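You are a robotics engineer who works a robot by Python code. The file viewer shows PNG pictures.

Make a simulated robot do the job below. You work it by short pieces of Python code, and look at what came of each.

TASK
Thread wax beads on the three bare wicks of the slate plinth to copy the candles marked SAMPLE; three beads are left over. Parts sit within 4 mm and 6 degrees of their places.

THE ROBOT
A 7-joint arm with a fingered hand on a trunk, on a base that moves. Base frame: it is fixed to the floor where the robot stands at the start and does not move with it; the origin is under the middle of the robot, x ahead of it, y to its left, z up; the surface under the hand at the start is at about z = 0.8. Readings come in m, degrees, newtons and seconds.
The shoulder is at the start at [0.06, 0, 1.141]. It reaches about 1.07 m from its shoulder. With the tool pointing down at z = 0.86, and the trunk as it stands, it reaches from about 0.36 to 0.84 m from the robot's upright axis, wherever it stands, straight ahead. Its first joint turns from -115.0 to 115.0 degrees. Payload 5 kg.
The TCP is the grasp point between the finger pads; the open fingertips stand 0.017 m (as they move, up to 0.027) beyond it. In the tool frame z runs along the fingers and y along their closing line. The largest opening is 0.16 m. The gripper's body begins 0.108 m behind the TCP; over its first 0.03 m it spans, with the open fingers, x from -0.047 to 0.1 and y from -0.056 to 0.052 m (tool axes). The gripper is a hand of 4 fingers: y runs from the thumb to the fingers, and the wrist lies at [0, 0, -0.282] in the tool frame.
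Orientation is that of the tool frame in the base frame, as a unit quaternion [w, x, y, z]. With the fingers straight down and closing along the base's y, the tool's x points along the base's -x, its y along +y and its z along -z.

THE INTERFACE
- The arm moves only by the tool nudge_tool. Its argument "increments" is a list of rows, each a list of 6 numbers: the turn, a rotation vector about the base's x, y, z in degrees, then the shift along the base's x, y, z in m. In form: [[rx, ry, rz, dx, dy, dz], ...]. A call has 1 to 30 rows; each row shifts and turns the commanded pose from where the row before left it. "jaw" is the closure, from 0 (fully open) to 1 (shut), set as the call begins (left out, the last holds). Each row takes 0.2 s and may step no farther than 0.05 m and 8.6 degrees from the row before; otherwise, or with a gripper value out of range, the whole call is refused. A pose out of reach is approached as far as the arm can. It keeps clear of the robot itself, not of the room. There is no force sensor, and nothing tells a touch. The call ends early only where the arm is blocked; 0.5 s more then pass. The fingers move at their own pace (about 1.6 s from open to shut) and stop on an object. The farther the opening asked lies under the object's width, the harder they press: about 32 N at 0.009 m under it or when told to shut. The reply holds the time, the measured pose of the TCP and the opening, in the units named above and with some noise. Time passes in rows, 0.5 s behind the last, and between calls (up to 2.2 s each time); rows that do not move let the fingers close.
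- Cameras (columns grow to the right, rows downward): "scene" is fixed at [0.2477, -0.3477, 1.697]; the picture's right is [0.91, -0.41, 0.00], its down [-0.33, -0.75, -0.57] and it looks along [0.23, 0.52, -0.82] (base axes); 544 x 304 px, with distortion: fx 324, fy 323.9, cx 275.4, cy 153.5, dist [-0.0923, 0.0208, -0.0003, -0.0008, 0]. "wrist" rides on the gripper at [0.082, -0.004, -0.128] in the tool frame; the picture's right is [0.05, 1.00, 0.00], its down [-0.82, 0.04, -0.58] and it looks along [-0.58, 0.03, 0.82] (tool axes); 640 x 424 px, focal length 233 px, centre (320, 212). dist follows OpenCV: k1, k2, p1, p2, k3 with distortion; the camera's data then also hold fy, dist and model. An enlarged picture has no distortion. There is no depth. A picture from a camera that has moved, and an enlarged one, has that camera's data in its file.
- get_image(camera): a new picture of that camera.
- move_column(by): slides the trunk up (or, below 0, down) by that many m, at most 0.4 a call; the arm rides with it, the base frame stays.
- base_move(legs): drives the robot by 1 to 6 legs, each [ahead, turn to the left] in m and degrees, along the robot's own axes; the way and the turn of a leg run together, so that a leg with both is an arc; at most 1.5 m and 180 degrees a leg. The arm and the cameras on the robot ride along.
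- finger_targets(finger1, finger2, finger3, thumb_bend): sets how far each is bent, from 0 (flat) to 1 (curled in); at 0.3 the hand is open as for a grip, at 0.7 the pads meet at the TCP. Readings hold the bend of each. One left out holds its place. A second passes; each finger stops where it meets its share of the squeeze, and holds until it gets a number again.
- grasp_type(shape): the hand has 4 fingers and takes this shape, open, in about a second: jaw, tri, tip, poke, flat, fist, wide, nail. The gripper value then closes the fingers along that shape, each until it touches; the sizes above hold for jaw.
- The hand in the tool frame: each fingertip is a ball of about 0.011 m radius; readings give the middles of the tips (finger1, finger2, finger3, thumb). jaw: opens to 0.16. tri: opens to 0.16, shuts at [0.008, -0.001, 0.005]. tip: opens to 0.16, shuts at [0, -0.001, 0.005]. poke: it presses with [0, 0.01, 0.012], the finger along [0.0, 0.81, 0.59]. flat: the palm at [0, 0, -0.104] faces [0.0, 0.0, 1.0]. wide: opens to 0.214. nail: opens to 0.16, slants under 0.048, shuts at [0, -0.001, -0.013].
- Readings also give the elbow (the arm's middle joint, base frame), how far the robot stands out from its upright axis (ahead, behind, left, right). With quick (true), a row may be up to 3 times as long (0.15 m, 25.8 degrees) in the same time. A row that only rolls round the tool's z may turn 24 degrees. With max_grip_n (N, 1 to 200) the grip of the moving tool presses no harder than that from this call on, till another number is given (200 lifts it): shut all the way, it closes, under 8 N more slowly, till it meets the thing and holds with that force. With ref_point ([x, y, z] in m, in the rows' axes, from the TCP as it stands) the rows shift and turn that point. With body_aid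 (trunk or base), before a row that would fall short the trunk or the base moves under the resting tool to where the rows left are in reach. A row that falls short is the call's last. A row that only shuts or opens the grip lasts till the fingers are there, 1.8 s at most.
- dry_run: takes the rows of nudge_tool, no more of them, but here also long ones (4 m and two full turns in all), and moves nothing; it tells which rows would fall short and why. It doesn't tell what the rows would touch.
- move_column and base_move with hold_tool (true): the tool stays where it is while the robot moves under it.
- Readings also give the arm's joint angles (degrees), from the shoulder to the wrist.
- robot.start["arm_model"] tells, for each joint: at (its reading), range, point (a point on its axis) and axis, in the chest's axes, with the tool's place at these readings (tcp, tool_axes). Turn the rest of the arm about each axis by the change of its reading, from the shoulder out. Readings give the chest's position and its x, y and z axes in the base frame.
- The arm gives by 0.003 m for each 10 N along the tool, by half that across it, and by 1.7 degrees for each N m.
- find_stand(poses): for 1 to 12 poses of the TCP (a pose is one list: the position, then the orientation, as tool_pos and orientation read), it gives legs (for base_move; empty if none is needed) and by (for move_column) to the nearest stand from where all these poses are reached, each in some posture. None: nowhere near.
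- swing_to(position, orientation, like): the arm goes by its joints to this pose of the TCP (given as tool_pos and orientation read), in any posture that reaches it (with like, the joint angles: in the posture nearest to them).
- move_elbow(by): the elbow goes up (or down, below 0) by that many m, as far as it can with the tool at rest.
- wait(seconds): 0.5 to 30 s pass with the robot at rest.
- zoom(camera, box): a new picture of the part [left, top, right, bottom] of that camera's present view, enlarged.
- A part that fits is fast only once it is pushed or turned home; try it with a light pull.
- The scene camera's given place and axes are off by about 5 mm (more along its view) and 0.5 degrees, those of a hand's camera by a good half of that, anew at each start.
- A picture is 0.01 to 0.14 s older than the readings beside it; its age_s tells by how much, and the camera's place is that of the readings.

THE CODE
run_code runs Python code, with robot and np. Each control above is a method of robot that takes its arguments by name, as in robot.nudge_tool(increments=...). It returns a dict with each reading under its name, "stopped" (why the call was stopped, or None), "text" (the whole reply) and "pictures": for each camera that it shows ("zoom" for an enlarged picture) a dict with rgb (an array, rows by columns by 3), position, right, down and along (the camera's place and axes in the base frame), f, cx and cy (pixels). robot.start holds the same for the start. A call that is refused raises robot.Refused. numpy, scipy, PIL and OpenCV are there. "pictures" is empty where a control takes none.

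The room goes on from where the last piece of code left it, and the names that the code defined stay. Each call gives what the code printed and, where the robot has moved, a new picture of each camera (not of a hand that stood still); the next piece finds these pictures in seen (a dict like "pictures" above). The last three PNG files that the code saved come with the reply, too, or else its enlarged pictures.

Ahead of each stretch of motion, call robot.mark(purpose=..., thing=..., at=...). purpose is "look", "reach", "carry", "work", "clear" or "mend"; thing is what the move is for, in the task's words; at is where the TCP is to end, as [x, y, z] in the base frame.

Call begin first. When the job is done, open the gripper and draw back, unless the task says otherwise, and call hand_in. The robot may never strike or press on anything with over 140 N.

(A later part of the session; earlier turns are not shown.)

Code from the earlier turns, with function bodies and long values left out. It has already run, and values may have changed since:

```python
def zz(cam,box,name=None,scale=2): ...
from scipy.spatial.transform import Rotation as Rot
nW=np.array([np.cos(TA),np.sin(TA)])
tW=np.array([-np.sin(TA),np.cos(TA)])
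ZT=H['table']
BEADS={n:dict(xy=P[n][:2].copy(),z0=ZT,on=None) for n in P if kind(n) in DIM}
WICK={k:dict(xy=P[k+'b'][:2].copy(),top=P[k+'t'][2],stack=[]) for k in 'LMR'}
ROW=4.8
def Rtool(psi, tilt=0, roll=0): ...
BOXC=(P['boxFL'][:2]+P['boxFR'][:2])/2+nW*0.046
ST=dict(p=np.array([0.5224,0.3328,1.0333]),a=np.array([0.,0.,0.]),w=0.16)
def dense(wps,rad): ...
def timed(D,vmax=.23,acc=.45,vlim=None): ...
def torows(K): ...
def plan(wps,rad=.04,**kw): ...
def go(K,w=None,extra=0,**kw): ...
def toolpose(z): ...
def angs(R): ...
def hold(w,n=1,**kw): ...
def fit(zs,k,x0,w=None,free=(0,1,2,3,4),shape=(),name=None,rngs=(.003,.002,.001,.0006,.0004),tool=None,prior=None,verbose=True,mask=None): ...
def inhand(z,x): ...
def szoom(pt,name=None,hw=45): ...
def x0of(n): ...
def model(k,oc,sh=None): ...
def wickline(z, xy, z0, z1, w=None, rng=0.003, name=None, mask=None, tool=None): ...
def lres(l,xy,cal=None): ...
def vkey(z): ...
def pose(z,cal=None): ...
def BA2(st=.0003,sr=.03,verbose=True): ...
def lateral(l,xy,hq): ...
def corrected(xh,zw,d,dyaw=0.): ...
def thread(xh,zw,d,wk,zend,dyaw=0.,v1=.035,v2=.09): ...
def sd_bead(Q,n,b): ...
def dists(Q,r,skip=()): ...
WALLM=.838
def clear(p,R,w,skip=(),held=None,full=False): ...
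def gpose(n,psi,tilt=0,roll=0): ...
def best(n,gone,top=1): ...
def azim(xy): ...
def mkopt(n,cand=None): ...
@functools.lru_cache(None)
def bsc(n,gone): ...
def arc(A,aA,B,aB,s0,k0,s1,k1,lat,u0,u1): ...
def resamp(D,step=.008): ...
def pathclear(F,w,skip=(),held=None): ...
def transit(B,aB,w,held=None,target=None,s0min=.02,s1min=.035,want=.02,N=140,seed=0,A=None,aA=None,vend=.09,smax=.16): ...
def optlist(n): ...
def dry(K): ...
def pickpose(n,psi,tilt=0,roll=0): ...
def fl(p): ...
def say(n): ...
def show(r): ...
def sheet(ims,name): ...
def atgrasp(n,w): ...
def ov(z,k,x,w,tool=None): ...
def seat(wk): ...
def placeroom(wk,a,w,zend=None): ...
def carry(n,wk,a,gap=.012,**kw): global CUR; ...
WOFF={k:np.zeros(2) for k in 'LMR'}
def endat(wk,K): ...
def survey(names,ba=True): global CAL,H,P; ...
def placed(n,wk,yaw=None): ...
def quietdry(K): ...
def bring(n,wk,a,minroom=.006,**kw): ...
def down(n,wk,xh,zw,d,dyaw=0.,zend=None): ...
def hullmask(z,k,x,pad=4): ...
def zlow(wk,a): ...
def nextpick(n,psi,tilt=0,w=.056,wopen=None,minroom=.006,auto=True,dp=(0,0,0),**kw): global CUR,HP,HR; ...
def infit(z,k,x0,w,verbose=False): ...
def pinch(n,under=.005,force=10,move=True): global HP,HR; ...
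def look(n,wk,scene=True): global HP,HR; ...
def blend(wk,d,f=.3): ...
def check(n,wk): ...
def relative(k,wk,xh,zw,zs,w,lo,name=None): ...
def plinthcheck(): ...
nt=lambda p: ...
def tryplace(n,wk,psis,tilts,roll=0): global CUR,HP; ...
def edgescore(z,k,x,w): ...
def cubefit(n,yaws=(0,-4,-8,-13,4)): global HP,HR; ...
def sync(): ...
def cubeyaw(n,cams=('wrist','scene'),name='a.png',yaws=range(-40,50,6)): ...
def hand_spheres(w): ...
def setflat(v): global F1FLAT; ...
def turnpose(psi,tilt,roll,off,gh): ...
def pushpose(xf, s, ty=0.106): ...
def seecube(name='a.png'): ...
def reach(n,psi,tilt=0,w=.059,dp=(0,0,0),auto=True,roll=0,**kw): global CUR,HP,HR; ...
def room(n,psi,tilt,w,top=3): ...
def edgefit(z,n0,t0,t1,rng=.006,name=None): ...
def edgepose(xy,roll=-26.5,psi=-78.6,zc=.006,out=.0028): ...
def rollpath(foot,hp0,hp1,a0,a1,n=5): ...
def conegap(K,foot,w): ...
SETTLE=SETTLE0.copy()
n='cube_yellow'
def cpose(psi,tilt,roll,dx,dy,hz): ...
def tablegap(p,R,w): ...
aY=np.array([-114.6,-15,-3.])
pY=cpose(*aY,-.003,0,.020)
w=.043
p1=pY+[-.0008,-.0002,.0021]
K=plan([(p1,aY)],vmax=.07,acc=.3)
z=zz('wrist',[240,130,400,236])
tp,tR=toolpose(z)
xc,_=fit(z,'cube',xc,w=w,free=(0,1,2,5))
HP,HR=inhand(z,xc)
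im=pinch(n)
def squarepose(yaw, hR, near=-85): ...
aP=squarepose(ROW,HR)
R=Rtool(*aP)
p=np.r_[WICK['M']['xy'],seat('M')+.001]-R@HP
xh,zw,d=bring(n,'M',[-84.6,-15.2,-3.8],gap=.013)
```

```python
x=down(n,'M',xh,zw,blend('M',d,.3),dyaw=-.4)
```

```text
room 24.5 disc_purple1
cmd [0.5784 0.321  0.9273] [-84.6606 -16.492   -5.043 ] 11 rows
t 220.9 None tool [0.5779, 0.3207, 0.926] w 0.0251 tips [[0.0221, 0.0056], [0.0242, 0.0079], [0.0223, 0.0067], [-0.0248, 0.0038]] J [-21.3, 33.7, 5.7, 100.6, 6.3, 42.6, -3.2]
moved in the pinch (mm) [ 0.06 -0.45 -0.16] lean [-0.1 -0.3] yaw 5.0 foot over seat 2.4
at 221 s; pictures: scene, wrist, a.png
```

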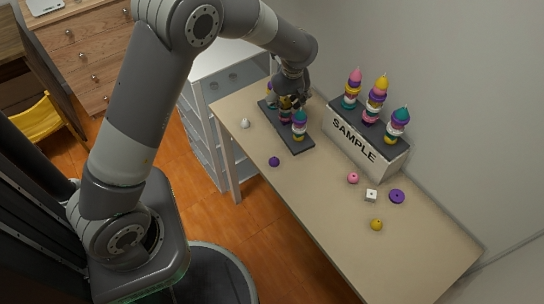

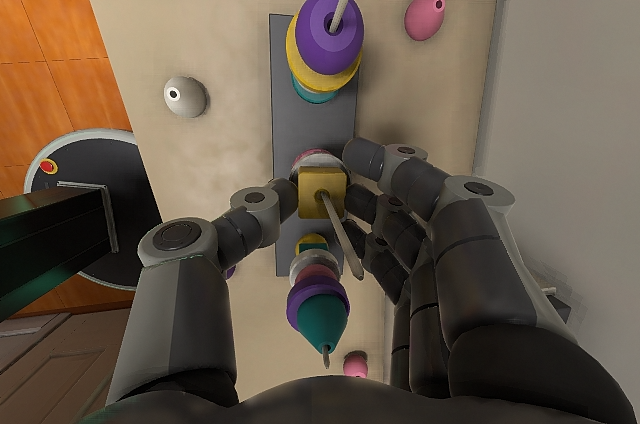

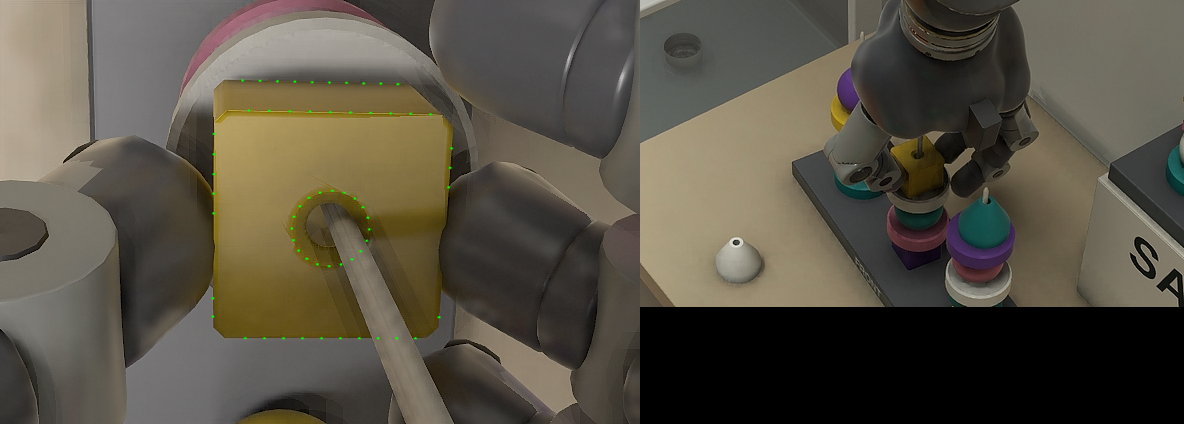

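```python
placed('cube_yellow','M'); BEADS['cube_yellow']['yaw']=5.0
n='disc_purple2'; print(WALLM,BOXC,nt(np.r_[BEADS[n]['xy'],0]),nt(np.r_[BOXC,0]))
for psi in list(range(-270,100,10)):
    print(psi,room(n,psi,0,.058),'J7~',round(-104-6-psi))
```

```text
0.838 [0.7617 0.1225] [ 0.7455 -0.2316  0.    ] [ 0.7709 -0.0305  0.    ]
-270 [(-4.7, 'cube_white'), (-0.5, 'box'), (8.6, 'wall')] J7~ 160
-260 [(-3.4, 'cube_white'), (-1.1, 'box'), (9.1, 'wall')] J7~ 150
-250 [(-0.7, 'box'), (-0.6, 'cube_white'), (8.5, 'wall')] J7~ 140
-240 [(0.8, 'box'), (8.2, 'cube_white'), (9.8, 'wall')] J7~ 130
-230 [(4.5, 'box'), (13.5, 'wall'), (17.0, 'cube_white')] J7~ 120
-220 [(-0.8, 'box'), (14.6, 'wall'), (24.7, 'cube_white')] J7~ 110
-210 [(-9.6, 'box'), (3.6, 'wall'), (18.7, 'sample2')] J7~ 100
-200 [(-16.3, 'box'), (-5.2, 'wall'), (9.1, 'sample2')] J7~ 90
-190 [(-20.7, 'box'), (-11.6, 'wall'), (5.8, 'sample2')] J7~ 80
-180 [(-22.7, 'box'), (-15.4, 'wall'), (6.9, 'sample2')] J7~ 70
-170 [(-21.9, 'box'), (-16.6, 'wall'), (6.5, 'sample2')] J7~ 60
-160 [(-22.4, 'box'), (-15.0, 'wall'), (13.4, 'sample2')] J7~ 50
-150 [(-12.9, 'box'), (-10.7, 'wall'), (18.7, 'cube_white')] J7~ 40
-140 [(-3.9, 'wall'), (-2.7, 'box'), (9.1, 'cube_white')] J7~ 30
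-130 [(-13.6, 'box'), (5.3, 'wall'), (5.5, 'cube_white')] J7~ 20
-120 [(-21.2, 'box'), (5.5, 'wall'), (5.6, 'cube_white')] J7~ 10
-110 [(-21.2, 'box'), (-7.7, 'sample2'), (2.7, 'wall')] J7~ 0
-100 [(-21.2, 'box'), (-17.7, 'sample2'), (2.6, 'wall')] J7~ -10
-90 [(-21.2, 'box'), (-17.9, 'sample2'), (5.1, 'wall')] J7~ -20
-80 [(-21.2, 'box'), (-8.3, 'sample2'), (10.2, 'wall')] J7~ -30
-70 [(-21.2, 'box'), (5.8, 'sample2'), (6.3, 'wall')] J7~ -40
-60 [(-9.4, 'box'), (3.0, 'wall'), (21.2, 'sample2')] J7~ -50
-50 [(-12.7, 'box'), (2.4, 'wall'), (17.6, 'sample2')] J7~ -60
-40 [(-20.5, 'box'), (4.4, 'wall'), (6.3, 'sample2')] J7~ -70
-30 [(-25.8, 'box'), (-0.3, 'sample2'), (9.1, 'wall')] J7~ -80
-20 [(-28.7, 'box'), (3.3, 'sample2'), (16.3, 'wall')] J7~ -90
-10 [(-26.4, 'box'), (8.0, 'sample2'), (24.0, 'cube_white')] J7~ -100
0 [(-20.3, 'box'), (8.5, 'sample2'), (16.0, 'cube_white')] J7~ -110
10 [(-20.2, 'box'), (5.9, 'sample2'), (8.7, 'cube_white')] J7~ -120
20 [(-25.1, 'box'), (0.0, 'cube_white'), (0.2, 'sample2')] J7~ -130
30 [(-28.3, 'box'), (-5.1, 'cube_white'), (2.0, 'sample2')] J7~ -140
40 [(-26.2, 'box'), (-3.8, 'cube_white'), (12.2, 'sample2')] J7~ -150
50 [(-17.5, 'box'), (-0.6, 'cube_white'), (23.4, 'sample2')] J7~ -160
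60 [(-10.4, 'box'), (0.9, 'cube_white'), (21.7, 'wall')] J7~ -170
70 [(-4.2, 'box'), (2.6, 'cube_white'), (15.0, 'wall')] J7~ -180
80 [(-2.6, 'cube_white'), (-0.4, 'box'), (10.6, 'wall')] J7~ -190
90 [(-4.7, 'cube_white'), (-0.5, 'box'), (8.6, 'wall')] J7~ -200
at 221 s; pictures: none, as the robot has not moved
```

```python
res=[]
for psi in(-236,-233,-230,-227,-224,-221):
  for tilt in(-2,0,2,3):
    for roll in(-3,0,3):
        R=Rtool(psi,tilt,roll); R0=Rtool(psi)
        for dy in (0,.002):
            p=np.r_[BEADS[n]['xy'],ZT+.012]+R0[:,1]*dy-R@[0,-.001,.005]; p[2]+=.0005-tablegap(p,R,.058)
            D=clear(np.array([p+[0,0,h] for h in (0,.02,.05,.08)]),R,.058,skip=(n,),full=True); o=sorted([(float(round(v*1e3,1)),k) for k,v in D.items()])[:3]
            res.append((o[0][0],psi,tilt,roll,dy,o,[float(round(((p+R@c)[2]-ZT)*1e3,1)) for c in([0,.034,.006],[0,-.036,.004])]))
for r_ in sorted(res,reverse=True)[:14]: print(r_)
for r_ in sorted(res,reverse=True):
    if r_[2]==0 and r_[3]==0: print(r_)
S=hand_spheres(.058); R=Rtool(-230); p,_=pickpose(n,-230); db=dists(p+S[:,:3]@R.T,S[:,3])['box']; i=np.argsort(db)[:6]; print(np.c_[S[i],db[i]].round(4))
zs=szoom(np.array([.77,-.04,.87]),'s.png',hw=50)
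```

```text
(15.6, -230, 3, 3, 0.002, [(15.6, 'box'), (17.0, 'wall'), (17.2, 'cube_white')], [12.8, 18.5])
(14.7, -233, 3, 3, 0.002, [(14.7, 'cube_white'), (15.6, 'box'), (15.9, 'wall')], [12.8, 18.5])
(14.6, -230, 3, 3, 0, [(14.6, 'box'), (15.3, 'wall'), (17.3, 'cube_white')], [12.8, 18.5])
(14.5, -230, 2, 3, 0.002, [(14.5, 'box'), (17.1, 'cube_white'), (17.6, 'wall')], [12.3, 18.0])
(14.1, -233, 3, 3, 0, [(14.1, 'wall'), (14.5, 'box'), (14.8, 'cube_white')], [12.8, 18.5])
(13.5, -230, 2, 3, 0, [(13.5, 'box'), (15.8, 'wall'), (17.2, 'cube_white')], [12.3, 18.0])
(13.5, -233, 2, 3, 0.002, [(13.5, 'box'), (14.6, 'cube_white'), (16.4, 'wall')], [12.3, 18.0])
(12.4, -227, 3, 3, 0.002, [(12.4, 'box'), (18.3, 'wall'), (19.5, 'cube_white')], [12.8, 18.5])
(12.2, -233, 2, 3, 0, [(12.2, 'box'), (14.6, 'cube_white'), (14.6, 'wall')], [12.3, 18.0])
(12.2, -236, 3, 3, 0, [(12.2, 'cube_white'), (12.9, 'box'), (13.2, 'wall')], [12.8, 18.5])
(12.1, -236, 3, 3, 0.002, [(12.1, 'cube_white'), (13.9, 'box'), (15.1, 'wall')], [12.8, 18.5])
(12.0, -230, 3, 0, 0.002, [(12.0, 'box'), (14.2, 'wall'), (17.4, 'cube_white')], [12.6, 14.6])
(11.6, -236, 2, 3, 0.002, [(11.6, 'box'), (11.9, 'cube_white'), (15.5, 'wall')], [12.3, 18.0])
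(11.4, -227, 2, 3, 0.002, [(11.4, 'box'), (18.9, 'wall'), (19.5, 'cube_white')], [12.3, 18.0])
(7.5, -227, 0, 0, 0.002, [(7.5, 'box'), (17.3, 'wall'), (19.5, 'cube_white')], [11.0, 13.0])
(6.1, -227, 0, 0, 0, [(6.1, 'box'), (15.6, 'wall'), (19.5, 'cube_white')], [11.0, 13.0])
(5.4, -230, 0, 0, 0.002, [(5.4, 'box'), (15.7, 'wall'), (17.0, 'cube_white')], [11.0, 13.0])
(4.6, -224, 0, 0, 0.002, [(4.6, 'box'), (19.0, 'wall'), (21.8, 'cube_white')], [11.0, 13.0])
(4.0, -230, 0, 0, 0, [(4.0, 'box'), (14.0, 'wall'), (17.0, 'cube_white')], [11.0, 13.0])
(3.5, -224, 0, 0, 0, [(3.5, 'box'), (17.3, 'wall'), (21.8, 'cube_white')], [11.0, 13.0])
(3.4, -233, 0, 0, 0.002, [(3.4, 'box'), (14.3, 'cube_white'), (14.4, 'wall')], [11.0, 13.0])
(2.3, -233, 0, 0, 0, [(2.3, 'box'), (12.6, 'wall'), (14.4, 'cube_white')], [11.0, 13.0])
(1.8, -236, 0, 0, 0.002, [(1.8, 'box'), (11.6, 'cube_white'), (13.3, 'wall')], [11.0, 13.0])
(1.7, -221, 0, 0, 0.002, [(1.7, 'box'), (17.8, 'wall'), (24.0, 'cube_white')], [11.0, 13.0])
(0.9, -236, 0, 0, 0, [(0.9, 'box'), (11.5, 'wall'), (11.6, 'cube_white')], [11.0, 13.0])
(0.5, -221, 0, 0, 0, [(0.5, 'box'), (16.2, 'wall'), (24.0, 'cube_white')], [11.0, 13.0])
[[-0.054   0.     -0.138   0.014   1.      0.0045]
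 [-0.032  -0.019  -0.122   0.018   1.      0.0062]
 [-0.012  -0.0816 -0.0561  0.002   0.      0.0098]
 [-0.016  -0.038  -0.122   0.018   1.      0.0111]
 [-0.012  -0.0782 -0.0479  0.002   0.      0.0114]
 [-0.012  -0.0782 -0.0642  0.002   0.      0.0114]]
at 221 s; pictures: s.png
```

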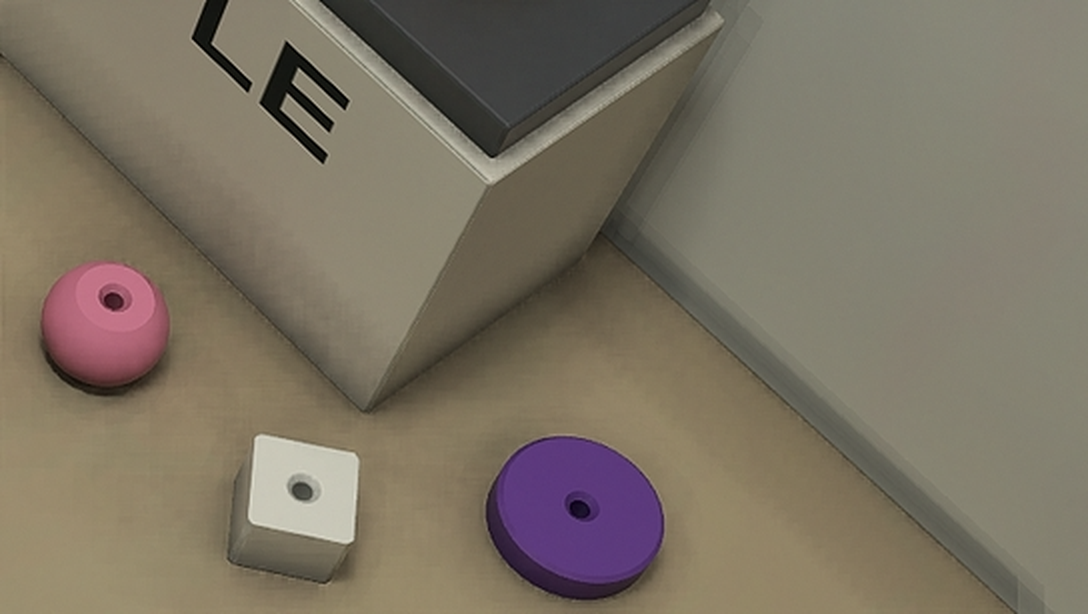

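```python
robot.mark(purpose='clear',thing=say('cube_yellow'),at=fl(ST['p'])); hold(.058)
z=zz('wrist',[255,150,385,236]); xq=infit(z,'cube',x,ST['w'],True); print('foot over seat',(xq[2]-BEADS['cube_yellow']['z0'])*1e3)
sheet([ov(z,'cube',xq,ST['w'])],'a.png')
aD=np.array([-228,2,-1.]); R=Rtool(*aD); pD=np.r_[BEADS[n]['xy']+[-.0008,-.0002],ZT+.012]+Rtool(aD[0])[:,1]*.001-R@[0,-.001,.005]; pD[2]+=.0005-tablegap(pD,R,.058)
print(pD,sorted([(float(round(v*1e3,1)),k) for k,v in clear(np.array([pD+[0,0,h] for h in (0,.02,.05,.08)]),R,.058,skip=(n,),full=True).items()])[:3])
pB=pD+[0,0,.04]; K=transit(pB,aD,.058,target=None,s0min=.10,s1min=.01,N=220); print(K.round(3)); print(robot.dry_run(increments=torows(np.r_[K,[np.r_[pD,aD]]]))['text'])
```

```text
t 222.3 None tool [0.5776, 0.3211, 0.9259] w 0.0577 tips [[0.0391, 0.0058], [0.0395, 0.0054], [0.04, 0.0059], [-0.0416, 0.0038]] J [-21.3, 33.7, 5.7, 100.6, 6.3, 42.6, -3.2]
cube foot [0.5793 0.3264 0.902 ] tilt rx,ry [-0.35 -0.36] yaw 5.4 med px 0.26 n 135 []
foot over seat 1.2131619853297249
[ 0.7745 -0.0813  0.8187] [(8.5, 'box'), (14.7, 'wall'), (18.5, 'cube_white')]
path [ 0.1    0.08   0.16   0.26  -0.064  0.     1.   ] 28 rows, top 1.157 least room 9.6 mm to box at [   0.774   -0.081    0.889 -228.       2.      -1.   ]
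[[   0.578    0.321    0.927  -84.661  -16.492   -5.043]
 [   0.578    0.321    0.937  -84.661  -16.492   -5.043]
 [   0.578    0.321    0.963  -84.661  -16.492   -5.043]
 [   0.578    0.321    1.005  -84.661  -16.492   -5.043]
 [   0.577    0.312    1.047  -87.715  -16.098   -4.957]
 [   0.575    0.279    1.075  -95.185  -15.134   -4.746]
 [   0.576    0.247    1.094 -102.916  -14.137   -4.528]
 [   0.579    0.218    1.108 -110.648  -13.139   -4.31 ]
 [   0.584    0.191    1.12  -118.379  -12.142   -4.092]
 [   0.59     0.166    1.129 -126.11   -11.145   -3.874]
 [   0.598    0.141    1.138 -133.841  -10.147   -3.656]
 [   0.607    0.117    1.144 -141.572   -9.15    -3.438]
 [   0.617    0.094    1.15  -149.303   -8.153   -3.22 ]
 [   0.629    0.072    1.154 -157.034   -7.155   -3.002]
 [   0.641    0.05     1.156 -164.765   -6.158   -2.784]
 [   0.656    0.029    1.157 -172.497   -5.16    -2.566]
 [   0.672    0.008    1.155 -180.228   -4.163   -2.347]
 [   0.689   -0.012    1.151 -187.959   -3.166   -2.129]
 [   0.708   -0.031    1.143 -195.69    -2.168   -1.911]
 [   0.728   -0.049    1.129 -203.421   -1.171   -1.693]
 [   0.748   -0.065    1.108 -211.152   -0.174   -1.475]
 [   0.765   -0.076    1.076 -218.883    0.824   -1.257]
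 [   0.774   -0.081    1.033 -226.119    1.757   -1.053]
 [   0.774   -0.081    0.988 -228.       2.      -1.   ]
 [   0.774   -0.081    0.944 -228.       2.      -1.   ]
 [   0.774   -0.081    0.907 -228.       2.      -1.   ]
 [   0.774   -0.081    0.881 -228.       2.      -1.   ]
 [   0.774   -0.081    0.865 -228.       2.      -1.   ]
 [   0.774   -0.081    0.859 -228.       2.      -1.   ]]
every row is in reach
fingertips at the last pose, as now bent (base frame): [[0.765, -0.129, 0.811], [0.745, -0.107, 0.812], [0.724, -0.085, 0.813], [0.805, -0.053, 0.813]]
at 222 s; pictures: scene, wrist, a.png
```

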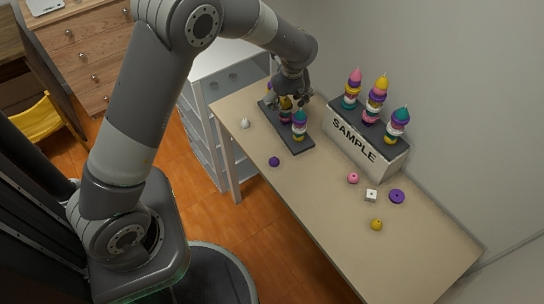

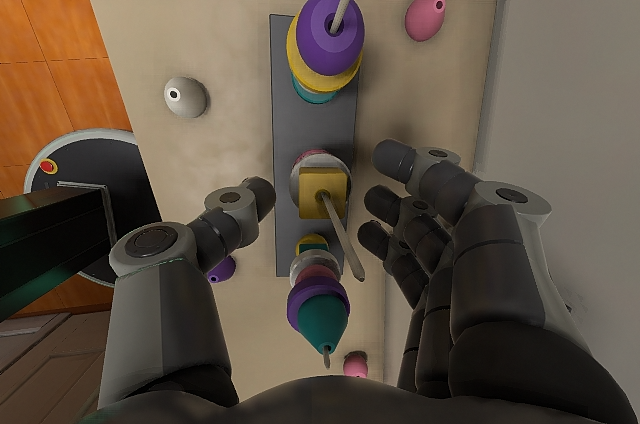

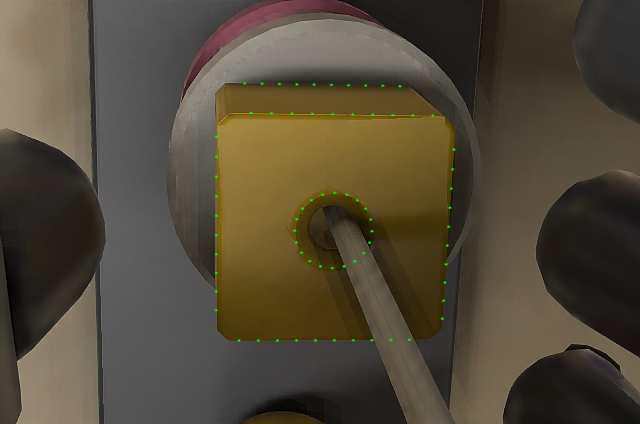

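```python
def viaplan(B,aB,vias,rad=.06,a0=1,a1=None,vend=.09,A=None,aA=None):
    # straight up to vias[0], the turn spread between via a0 and via a1
    A=ST['p'] if A is None else A; aA=ST['a'] if aA is None else aA
    Pn=np.array([A]+[np.array(v,float) for v in vias]+[B]); s=np.r_[0,np.cumsum(np.linalg.norm(np.diff(Pn,axis=0),axis=1))]; a1=len(vias) if a1 is None else a1
    u=np.clip((s-s[a0])/(s[a1]-s[a0]),0,1); D=dense([(p,aA+(aB-aA)*t) for p,t in zip(Pn,u)],rad)
    return timed(D,vlim=lambda x:min(vend+max(np.linalg.norm(x[:3]-B)-.015,0)*3,.12+max(np.linalg.norm(x[:3]-A)-.01,0)*3))
def report(K,w,skip=(),held=None):
    F=resamp(K,.005); c,ks=pathclear(F,w,skip,held); seg={}
    for ci,k in zip(c,ks): seg[k]=min(seg.get(k,1),ci)
    print(len(K)-1,'rows',{k:float(round(v*1e3,1)) for k,v in seg.items() if v<.04}); return c.min()
A=ST['p']
K=viaplan(pB,aD,[A+[0,0,.135],[.59,.12,1.05],[.66,-.08,.97],pB+[-.012,-.018,.035]],rad=.05); report(K,.058); print(K.round(3)); print(quietdry(K))
```

```text
25 rows {'cube_yellow': 10.8, 'wickM': 24.1, 'sample2': 39.1, 'box': 6.6}
[[   0.578    0.321    0.927  -84.661  -16.492   -5.043]
 [   0.578    0.321    0.936  -84.661  -16.492   -5.043]
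 [   0.578    0.321    0.962  -84.661  -16.492   -5.043]
 [   0.578    0.321    1.004  -84.661  -16.492   -5.043]
 [   0.579    0.311    1.046  -87.2    -16.164   -4.971]
 [   0.581    0.281    1.059  -94.861  -15.176   -4.755]
 [   0.582    0.252    1.058 -102.526  -14.187   -4.539]
 [   0.584    0.222    1.056 -110.192  -13.198   -4.323]
 [   0.586    0.192    1.054 -117.857  -12.209   -4.107]
 [   0.588    0.163    1.053 -125.523  -11.22    -3.89 ]
 [   0.591    0.134    1.049 -133.188  -10.232   -3.674]
 [   0.597    0.106    1.042 -140.853   -9.243   -3.458]
 [   0.604    0.079    1.034 -148.519   -8.254   -3.242]
 [   0.614    0.052    1.023 -156.184   -7.265   -3.026]
 [   0.623    0.026    1.012 -163.85    -6.276   -2.809]
 [   0.632   -0.       1.002 -171.515   -5.287   -2.593]
 [   0.641   -0.026    0.991 -179.181   -4.298   -2.377]
 [   0.651   -0.051    0.98  -186.846   -3.309   -2.161]
 [   0.666   -0.07     0.967 -194.512   -2.32    -1.945]
 [   0.684   -0.083    0.952 -202.177   -1.331   -1.728]
 [   0.706   -0.089    0.935 -209.843   -0.342   -1.512]
 [   0.73    -0.093    0.918 -217.411    0.634   -1.299]
 [   0.751   -0.094    0.898 -223.628    1.436   -1.123]
 [   0.766   -0.089    0.877 -227.076    1.881   -1.026]
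 [   0.773   -0.084    0.864 -227.934    1.991   -1.002]
 [   0.774   -0.081    0.859 -228.       2.      -1.   ]]
True
at 222 s; pictures: scene, wrist
```

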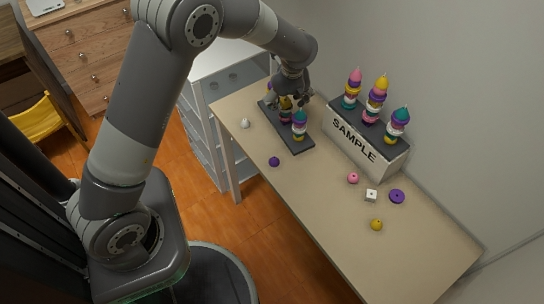

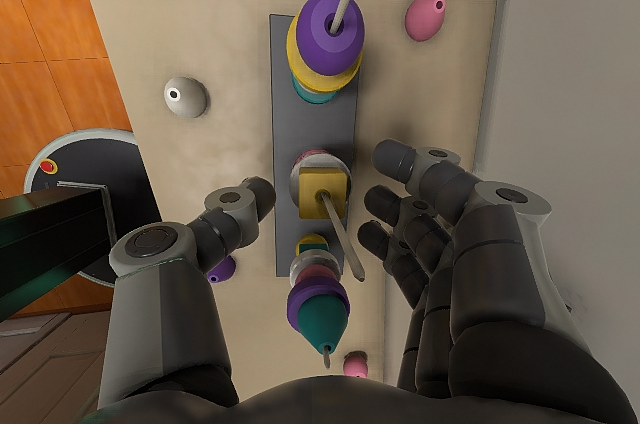

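```python
pB=pD+[0,0,.035]-np.r_[tW,0]*.010-np.r_[nW,0]*.004
K=viaplan(pB,aD,[A+[0,0,.135],[.59,.12,1.05],[.66,-.09,.97],pB+[-.018,-.018,.035]],rad=.05); c=report(K,.058); assert c>.009 and quietdry(K)
robot.mark(purpose='reach',thing=say(n),at=fl(pD)); go(K); CUR=n; w=.058
z=zz('wrist',[240,90,420,210]); tp,tR=toolpose(z); print('camera-cmd',(tp-ST['p'])*1e3)
xd,_=fit(z,'disc',x0of(n),w=w,free=(0,1)); xd,_=fit(z,'disc',xd,w=w,free=(0,1,2)); fc=xd[:3]-tp+ST['p']; print('foot in cmd',fc)
sheet([ov(z,'disc',xd,w),szoom(np.array([.775,-.04,.93]),hw=50)['rgb']],'a.png')
```

```text
25 rows {'cube_yellow': 10.8, 'wickM': 24.1, 'box': 15.5, 'wall': 18.7}
cmd [ 0.7725 -0.0919  0.8537] [-228.    2.   -1.] 25 rows
t 227.8 None tool [0.7731, -0.0922, 0.8524] w 0.0578 tips [[0.0391, 0.0058], [0.0395, 0.0054], [0.04, 0.0059], [-0.0416, 0.0038]] J [-5.5, 66.3, -29.5, 54.3, 6.6, 80.5, 94.8]
camera-cmd [ 0.483   0.4187 -1.2597]
disc foot [ 0.7756 -0.078   0.8013] tilt rx,ry [0. 0.] yaw 0.0 med px 0.17 n 209 []
disc foot [ 0.7757 -0.0781  0.8016] tilt rx,ry [0. 0.] yaw 0.0 med px 0.12 n 209 []
foot in cmd [ 0.7752 -0.0785  0.8028]
at 228 s; pictures: scene, wrist, a.png
```

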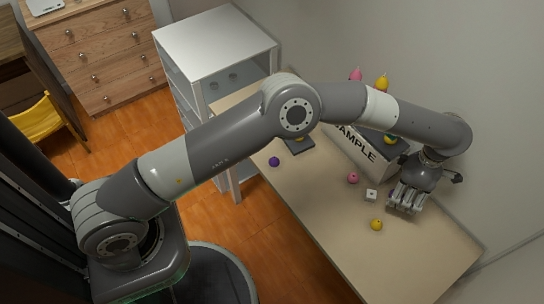

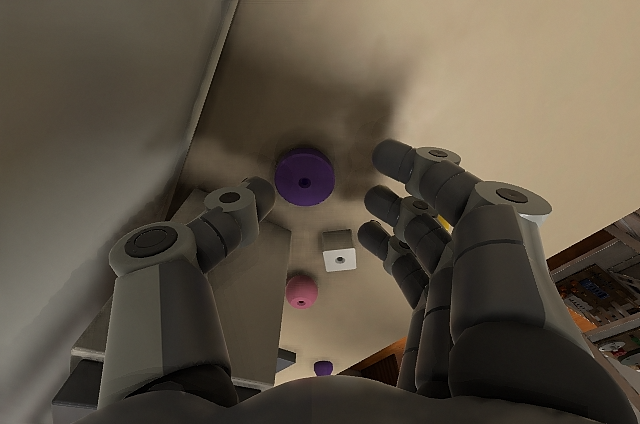

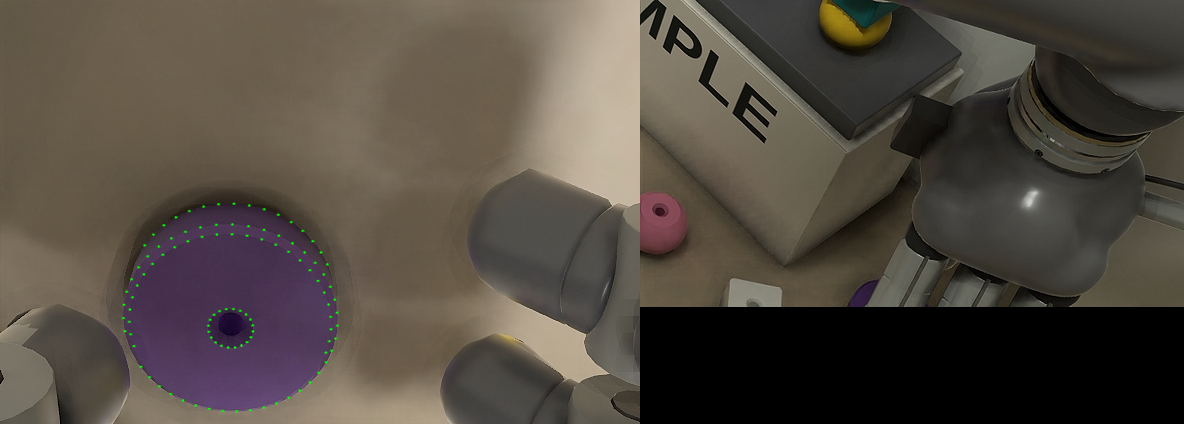

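```python
el=np.array(ST['r']['elbow']); wr=ST['p']+Rtool(*ST['a'])@[0,0,-.282]; t=np.linspace(0,1,30)[:,None]; Fp=el+(wr-el)*t-[0,0,.04]
print(el,wr,{k:round(float(v.min())*1e3) for k,v in dists(Fp,np.full(30,.06)).items() if k.startswith(('sample','wick','wall'))})
BEADS[n]['xy']=fc[:2].copy()
p1=pD+[-.0006,.0014,.0015]; K=plan([(p1+[0,0,.016],aD),(p1,aD)],rad=.008,vmax=.07,acc=.3); c=report(K,w,(n,)); report(K,w); assert c>.006
go(K); HP,HR,im=atgrasp(n,w); sheet([im,szoom(np.array([.775,-.04,.93]),hw=30)['rgb']],'a.png')
```

```text
[0.4277 0.0137 1.2651] [ 0.7828 -0.0959  1.1354] {'wickL': 422, 'wickM': 327, 'wickR': 273, 'sample0': 197, 'sample1': 117, 'sample2': 40, 'wall': 30}
5 rows {'wall': 18.7, 'box': 8.1}
5 rows {'wall': 18.7, 'box': 12.2, 'disc_purple2': 3.0}
cmd [ 0.7739 -0.0799  0.8202] [-228.    2.   -1.] 5 rows
t 229.1 None tool [0.7743, -0.0798, 0.8191] w 0.0578 tips [[0.0391, 0.0058], [0.0395, 0.0054], [0.04, 0.0059], [-0.0416, 0.0038]] J [-6.2, 68.9, -28.8, 54.1, 8.4, 77.3, 96.6]
bead in the open hand (mm) [ 1.27 -1.48 17.44] foot at (command frame) [ 0.7752 -0.0796  0.8027] map [ 0.7752 -0.0785] yaw 0.0
at 229 s; pictures: scene, wrist, a.png
```

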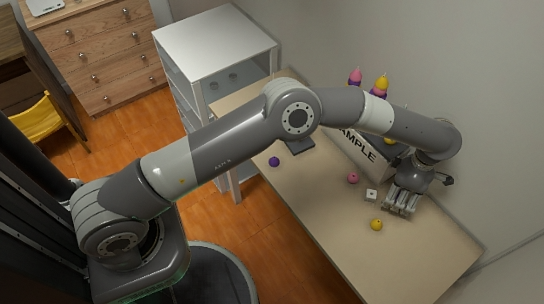

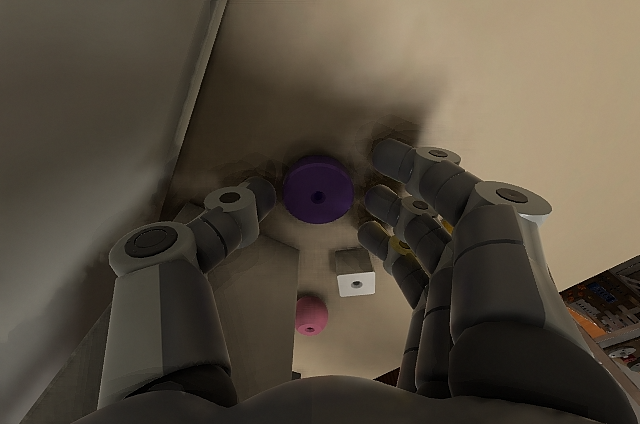

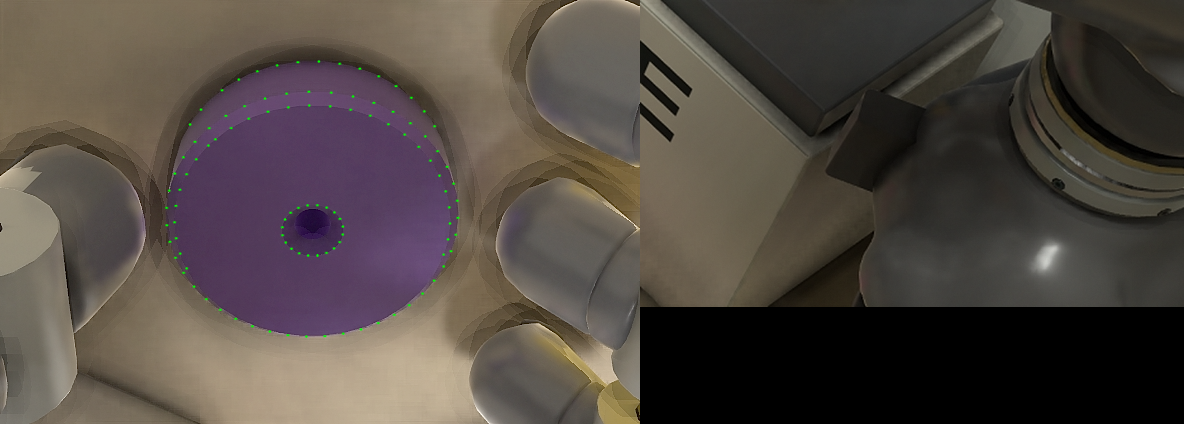

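```python
im=pinch(n); sheet([im],'a.png')
for psi in(-90,-100,-110,-120): print(psi,placeroom('M',[psi,2,-1.5],.059))
aP=np.array([-105,2,-1.5]); B=np.r_[WICK['M']['xy']+WOFF['M'],WICK['M']['top']+.013]-Rtool(*aP)@(HP+SETTLE); A=ST['p']
K=viaplan(B,aP,[A+[0,0,.025],A+[-.018,-.028,.07],[.66,-.09,.97],[.59,.12,1.06],B+[0,-.02,.022]],rad=.04,a0=2,a1=5,vend=.07); report(K,ST['w'],(),n); print(K.round(3),quietdry(K))
```

```text
t 230.4 None tool [0.7741, -0.0797, 0.8189] w 0.0428 tips [[0.0282, 0.0056], [0.0337, 0.0063], [0.0284, 0.005], [-0.0307, 0.0032]] J [-6.3, 68.9, -28.8, 54.1, 8.4, 77.3, 96.7]
held at (mm) [ 1.64  2.31 16.61] lean about tool x,y [2.07 0.24] yaw -0.0
-90 (30, 'disc_purple1')
-100 (23, 'disc_purple1')
-110 (16, 'disc_purple1')
-120 (11, 'disc_purple1')
21 rows {'box': 8.1, 'sample2': 29.5, 'sample1': 32.7, 'wickM': 14.1}
[[   0.774   -0.08     0.82  -228.       2.      -1.   ]
 [   0.774   -0.08     0.83  -228.       2.      -1.   ]
 [   0.769   -0.088    0.856 -228.       2.      -1.   ]
 [   0.75    -0.103    0.891 -225.741    2.      -1.009]
 [   0.722   -0.101    0.919 -217.927    2.      -1.041]
 [   0.695   -0.096    0.941 -209.974    2.      -1.073]
 [   0.67    -0.087    0.962 -202.021    2.      -1.106]
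 [   0.653   -0.066    0.979 -194.069    2.      -1.138]
 [   0.642   -0.036    0.993 -186.116    2.      -1.17 ]
 [   0.632   -0.005    1.006 -178.163    2.      -1.203]
 [   0.621    0.026    1.02  -170.21     2.      -1.235]
 [   0.611    0.058    1.033 -162.257    2.      -1.267]
 [   0.6      0.089    1.047 -154.304    2.      -1.3  ]
 [   0.592    0.121    1.057 -146.351    2.      -1.332]
 [   0.588    0.156    1.061 -138.398    2.      -1.364]
 [   0.586    0.191    1.063 -130.445    2.      -1.397]
 [   0.583    0.227    1.064 -122.492    2.      -1.429]
 [   0.581    0.26     1.065 -114.989    2.      -1.459]
 [   0.58     0.288    1.064 -109.255    2.      -1.483]
 [   0.579    0.309    1.057 -106.045    2.      -1.496]
 [   0.578    0.32     1.05  -105.096    2.      -1.5  ]
 [   0.578    0.325    1.045 -105.       2.      -1.5  ]] True
at 230 s; pictures: scene, wrist, a.png
```

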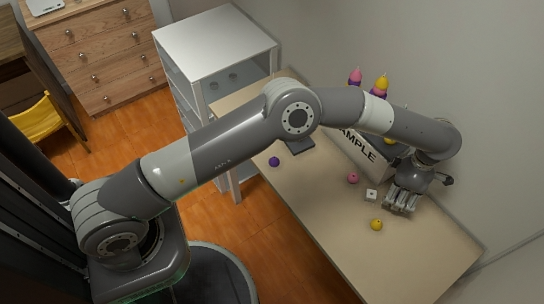

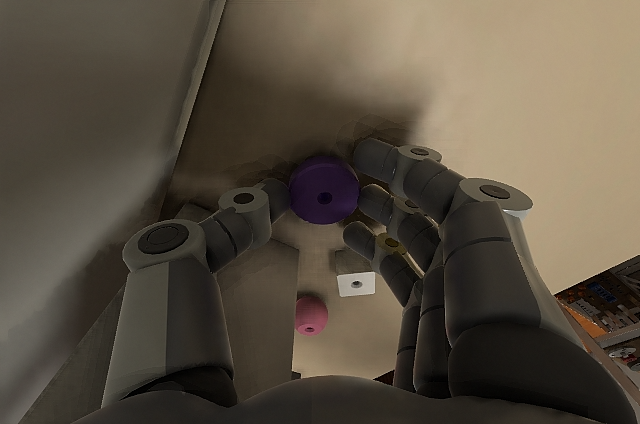

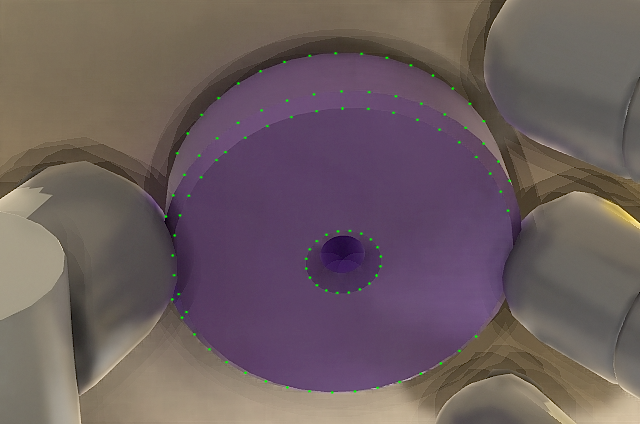

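```python
aP=np.array([-92,2,-1.5]); B=np.r_[WICK['M']['xy']+WOFF['M'],WICK['M']['top']+.013]-Rtool(*aP)@(HP+SETTLE)
K=viaplan(B,aP,[A+[0,0,.025],A+[-.018,-.028,.07],[.655,-.09,.97],[.585,.12,1.06],B+[0,-.02,.02]],rad=.04,a0=2,a1=5,vend=.07); c=report(K,ST['w'],(),n); assert c>.007 and quietdry(K)
robot.mark(purpose='carry',thing=say(n),at=endat('M',K)); go(K); xh,zw,d=look(n,'M')
```

```text
23 rows {'box': 8.1, 'sample2': 31.4, 'sample1': 37.5, 'wickM': 14.1}
cmd [0.5786 0.3242 1.0452] [-92.    2.   -1.5] 23 rows
t 235.3 None tool [0.5782, 0.3243, 1.0436] w 0.0432 tips [[0.0314, 0.0063], [0.0336, 0.0066], [0.0305, 0.006], [-0.035, 0.0038]] J [-33.8, 31.5, -0.9, 82.8, -24.0, 77.4, 14.2]
disc foot [0.5789 0.3261 1.0242] tilt rx,ry [-1.07 -0.09] yaw 136.0 med px 0.15 n 173 []
 reading-cmd [-0.7  1.1 -2.8] in hand [ 1.45  0.4  18.15] foot over tip 12.4
 wrist: wick-bead 1.13 mm along [0.9959 0.0904] (map 2.13) n 40 len 35 dia 3.6
 scene: wick-bead -0.45 mm along [-0.8938  0.4484] (map -1.89) n 35 dia 3.6 bead shift [ 1.5 -0.7]
 => [1.04 0.97] map: [2.13 0.05] lines 2
 wick in the command frame - map [-0.46 -0.21]
at 235 s; pictures: scene, wrist, a.png
```

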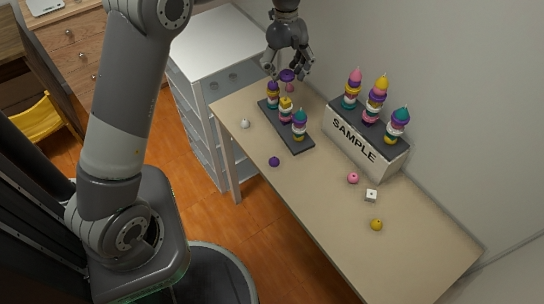

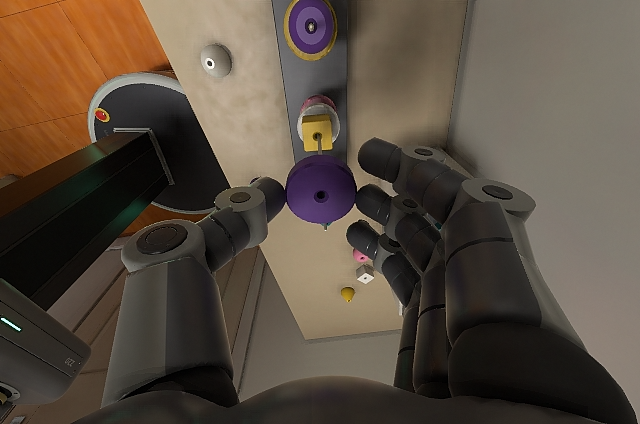

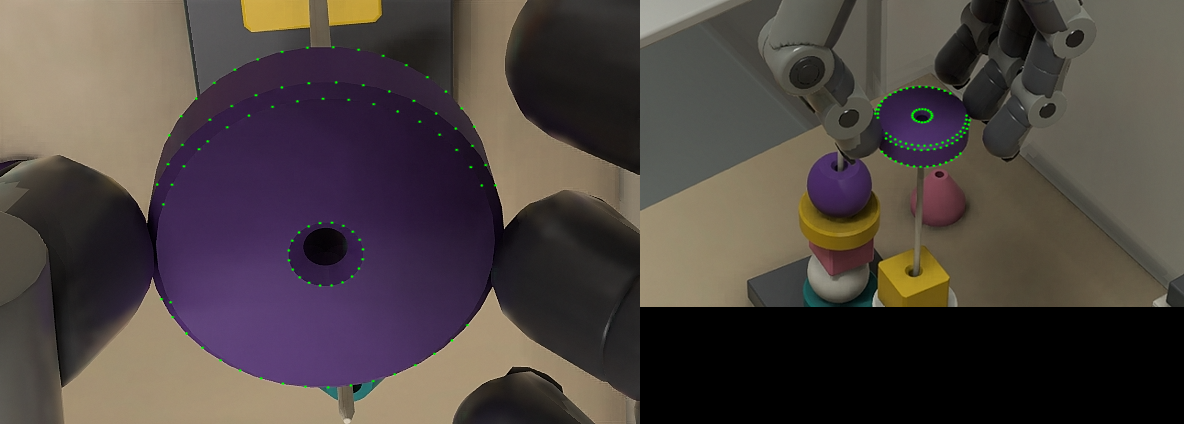

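```python
x=down(n,'M',xh,zw,blend('M',d,.3),zend=seat('M')+.0035+HP[2])
for psi in range(-140,80,10):
    print(psi,[(t,room('ball_pink2',psi,t,.05)[0]) for t in(-10,0,10)])
```

```text
room 26.6 disc_purple1
cmd [0.5796 0.3246 0.9484] [-91.9966   0.9389  -1.3682] 9 rows
t 237.5 None tool [0.5794, 0.3243, 0.9473] w 0.0432 tips [[0.0314, 0.0063], [0.0336, 0.0066], [0.0305, 0.006], [-0.035, 0.0038]] J [-32.9, 37.6, -0.2, 87.8, -19.1, 63.6, 18.8]
moved in the pinch (mm) [-0.09  0.    0.06] lean [-0.6  0.1] yaw 136.0 foot over seat 3.4
-140 [(-10, (-12.3, 'box')), (0, (-20.0, 'box')), (10, (-33.2, 'box'))]
-130 [(-10, (-21.4, 'box')), (0, (-28.9, 'box')), (10, (-36.2, 'box'))]
-120 [(-10, (-28.0, 'box')), (0, (-35.0, 'box')), (10, (-41.3, 'box'))]
-110 [(-10, (-32.2, 'box')), (0, (-37.8, 'box')), (10, (-42.7, 'box'))]
-100 [(-10, (-34.0, 'box')), (0, (-37.9, 'box')), (10, (-41.3, 'box'))]
-90 [(-10, (-33.2, 'box')), (0, (-35.3, 'box')), (10, (-37.2, 'box'))]
-80 [(-10, (-29.9, 'box')), (0, (-30.1, 'box')), (10, (-30.4, 'box'))]
-70 [(-10, (-34.4, 'box')), (0, (-34.1, 'box')), (10, (-32.5, 'box'))]
-60 [(-10, (-40.4, 'box')), (0, (-37.4, 'box')), (10, (-34.0, 'box'))]
-50 [(-10, (-42.6, 'box')), (0, (-38.1, 'box')), (10, (-33.0, 'box'))]
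-40 [(-10, (-42.0, 'box')), (0, (-36.1, 'box')), (10, (-29.4, 'box'))]
-30 [(-10, (-38.6, 'box')), (0, (-31.5, 'box')), (10, (-23.5, 'box'))]
-20 [(-10, (-32.5, 'box')), (0, (-24.4, 'box')), (10, (-15.3, 'box'))]
-10 [(-10, (-26.5, 'sample2')), (0, (-15.1, 'box')), (10, (-5.3, 'box'))]
0 [(-10, (-28.8, 'sample2')), (0, (-5.5, 'box')), (10, (3.2, 'box'))]
10 [(-10, (-28.4, 'sample2')), (0, (-0.2, 'box')), (10, (3.1, 'cube_white'))]
20 [(-10, (-25.2, 'sample2')), (0, (-1.0, 'box')), (10, (1.1, 'cube_white'))]
30 [(-10, (-23.2, 'box')), (0, (-2.8, 'box')), (10, (2.8, 'cube_white'))]
40 [(-10, (-22.5, 'box')), (0, (-3.5, 'box')), (10, (8.5, 'cube_white'))]
50 [(-10, (-20.0, 'box')), (0, (-10.4, 'box')), (10, (-2.0, 'box'))]
60 [(-10, (-26.1, 'box')), (0, (-19.2, 'box')), (10, (-12.1, 'box'))]
70 [(-10, (-31.3, 'box')), (0, (-25.9, 'box')), (10, (-20.3, 'box'))]
at 238 s; pictures: scene, wrist, a.png
```

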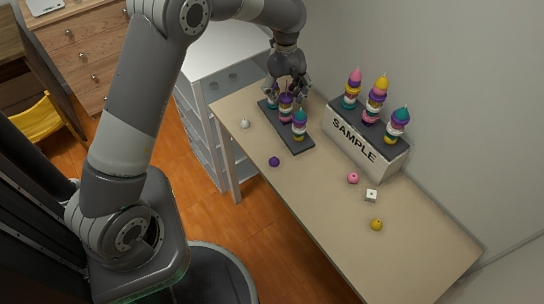

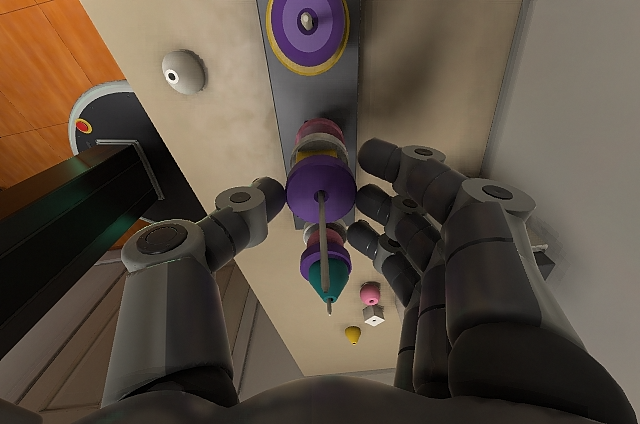

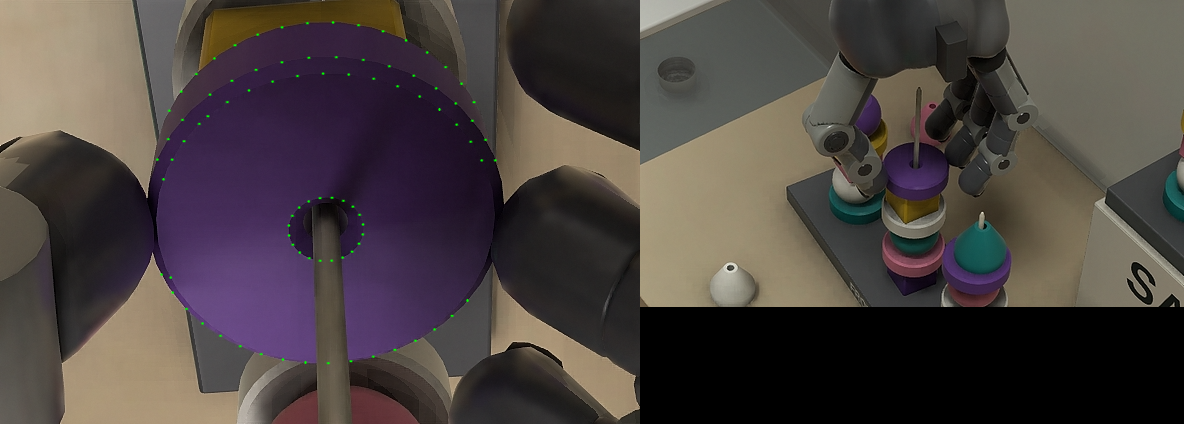

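```python
placed(n,'M'); n='ball_pink2'; b=BEADS[n]; res=[]
for psi in(-6,-3,0,3,6,10,34,37,40,43,46):
  for tilt in(6,8,10,12):
    for roll in(-4,-2,0,2,4):
        R=Rtool(psi,tilt,roll); w=.049
        p=np.r_[b['xy'],ZT+.015]-R@[0,-.001,.005]; up=max(0,.0012-tablegap(p,R,w)); p[2]+=up
        D=clear(np.array([p+[0,0,h] for h in (0,.02,.05)]),R,w,skip=(n,),full=True); o=sorted([(float(round(v*1e3,1)),k) for k,v in D.items()])[:3]
        res.append((o[0][0],psi,tilt,roll,float(round(up*1e3,1)),o))
for lim in(1,2.2,3.3):
    print('lift over centre <',lim)
    for r_ in [q for q in sorted(res,reverse=True) if q[4]<lim][:5]+[q for q in sorted(res,reverse=True) if q[4]<lim and q[1]<20][:3]: print(r_)
```

```text
lift over centre < 1
(7.7, 40, 8, -2, 0.6, [(7.7, 'box'), (8.1, 'cube_white'), (32.8, 'sample2')])
(7.5, 40, 10, -4, 0.5, [(7.5, 'cube_white'), (8.8, 'box'), (33.2, 'sample2')])
(7.1, 40, 8, -4, 0.0, [(7.1, 'box'), (8.0, 'cube_white'), (29.5, 'sample2')])
(6.8, 40, 6, 0, 0.8, [(6.8, 'box'), (8.9, 'cube_white'), (31.3, 'sample2')])
(6.3, 37, 6, 0, 0.8, [(6.3, 'cube_white'), (8.9, 'box'), (31.6, 'sample2')])
(3.8, 3, 6, 0, 0.8, [(3.8, 'cube_white'), (4.8, 'box'), (22.0, 'sample2')])
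(3.3, 6, 6, 0, 0.8, [(3.3, 'cube_white'), (7.7, 'box'), (22.2, 'sample2')])
(2.9, 0, 8, -2, 0.6, [(2.9, 'box'), (3.6, 'cube_white'), (27.5, 'sample1')])
lift over centre < 2.2
(8.6, 40, 8, 0, 1.9, [(8.6, 'box'), (8.6, 'cube_white'), (35.1, 'sample2')])
(7.9, 37, 6, 2, 2.1, [(7.9, 'cube_white'), (10.9, 'box'), (33.9, 'sample2')])
(7.8, 40, 10, -2, 1.7, [(7.8, 'cube_white'), (9.5, 'box'), (36.7, 'sample2')])
(7.7, 40, 8, -2, 0.6, [(7.7, 'box'), (8.1, 'cube_white'), (32.8, 'sample2')])
(7.5, 40, 10, -4, 0.5, [(7.5, 'cube_white'), (8.8, 'box'), (33.2, 'sample2')])
(5.7, 6, 6, 2, 2.1, [(5.7, 'cube_white'), (7.5, 'box'), (22.7, 'sample2')])
(5.2, 3, 8, 0, 1.9, [(5.2, 'cube_white'), (5.4, 'box'), (27.2, 'sample2')])
(4.6, 6, 8, 0, 1.9, [(4.6, 'cube_white'), (7.9, 'box'), (27.3, 'sample2')])
lift over centre < 3.3
(9.7, 40, 8, 2, 3.1, [(9.7, 'box'), (10.0, 'cube_white'), (37.6, 'sample2')])
(8.6, 40, 8, 0, 1.9, [(8.6, 'box'), (8.6, 'cube_white'), (35.1, 'sample2')])
(8.5, 40, 10, 0, 2.9, [(8.5, 'cube_white'), (10.4, 'box'), (39.1, 'sample2')])
(8.0, 37, 8, 2, 3.1, [(8.0, 'cube_white'), (13.3, 'box'), (37.8, 'sample2')])
(7.9, 37, 6, 2, 2.1, [(7.9, 'cube_white'), (10.9, 'box'), (33.9, 'sample2')])
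(6.4, 6, 8, 2, 3.1, [(6.4, 'cube_white'), (7.7, 'box'), (27.8, 'sample2')])
(5.9, 3, 10, 0, 2.9, [(5.9, 'box'), (6.5, 'cube_white'), (31.4, 'sample1')])
(5.7, 6, 6, 2, 2.1, [(5.7, 'cube_white'), (7.5, 'box'), (22.7, 'sample2')])
at 238 s; pictures: none, as the robot has not moved
```

```python
w=.049; aQ=np.array([39.5,8,-2.]); R=Rtool(*aQ); pQ=np.r_[b['xy'],ZT+.0157+.0013]-R@[0,-.001,.005]; A=ST['p']
pB=pQ+[0,0,.035]-np.r_[nW,0]*.008
K=viaplan(pB,aQ,[A+[0,0,.11],[.57,.17,1.04],[.60,.04,.95],pB+[-.018,-.006,.03]],rad=.05); c=report(K,.059); report(K,w,('disc_purple2',)); print(K.round(3))
print(robot.dry_run(increments=torows(np.r_[K,[np.r_[pQ,aQ]]]))['text'], ST['r']['joints allow a turn about the tool\'s z of'] if 'joints allow a turn about the tool\'s z of' in ST['r'] else list(ST['r']))
```

```text
22 rows {'disc_purple2': 4.1, 'wickM': 25.8, 'box': 16.2}
22 rows {'cube_yellow': 13.8, 'wickM': 20.9, 'box': 16.2}
[[  0.58    0.325   0.948 -91.997   0.939  -1.368]
 [  0.58    0.325   0.958 -91.997   0.939  -1.368]
 [  0.58    0.325   0.985 -91.997   0.939  -1.368]
 [  0.579   0.322   1.028 -91.155   0.984  -1.372]
 [  0.578   0.299   1.051 -83.66    1.387  -1.408]
 [  0.577   0.275   1.053 -75.743   1.812  -1.446]
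 [  0.575   0.252   1.05  -67.827   2.237  -1.484]
 [  0.574   0.228   1.047 -59.91    2.662  -1.522]
 [  0.572   0.204   1.043 -51.994   3.087  -1.56 ]
 [  0.573   0.181   1.038 -44.077   3.512  -1.598]
 [  0.574   0.16    1.029 -36.161   3.937  -1.636]
 [  0.577   0.139   1.018 -28.244   4.362  -1.675]
 [  0.582   0.119   1.005 -20.328   4.787  -1.713]
 [  0.586   0.1     0.991 -12.411   5.212  -1.751]
 [  0.591   0.08    0.978  -4.495   5.638  -1.789]
 [  0.596   0.062   0.964   3.422   6.063  -1.827]
 [  0.605   0.048   0.949  11.338   6.488  -1.865]
 [  0.616   0.037   0.933  19.255   6.913  -1.903]
 [  0.63    0.03    0.916  27.124   7.335  -1.941]
 [  0.645   0.026   0.898  33.705   7.689  -1.972]
 [  0.66    0.025   0.877  38.122   7.926  -1.993]
 [  0.669   0.027   0.863  39.399   7.995  -2.   ]
 [  0.672   0.028   0.858  39.5     8.     -2.   ]]
every row is in reach
fingertips at the last pose, as now bent (base frame): [[0.637, 0.036, 0.813], [0.659, 0.057, 0.816], [0.683, 0.074, 0.822], [0.702, 0.004, 0.817]] [240.0, -210.0]
at 238 s; pictures: scene, wrist
```

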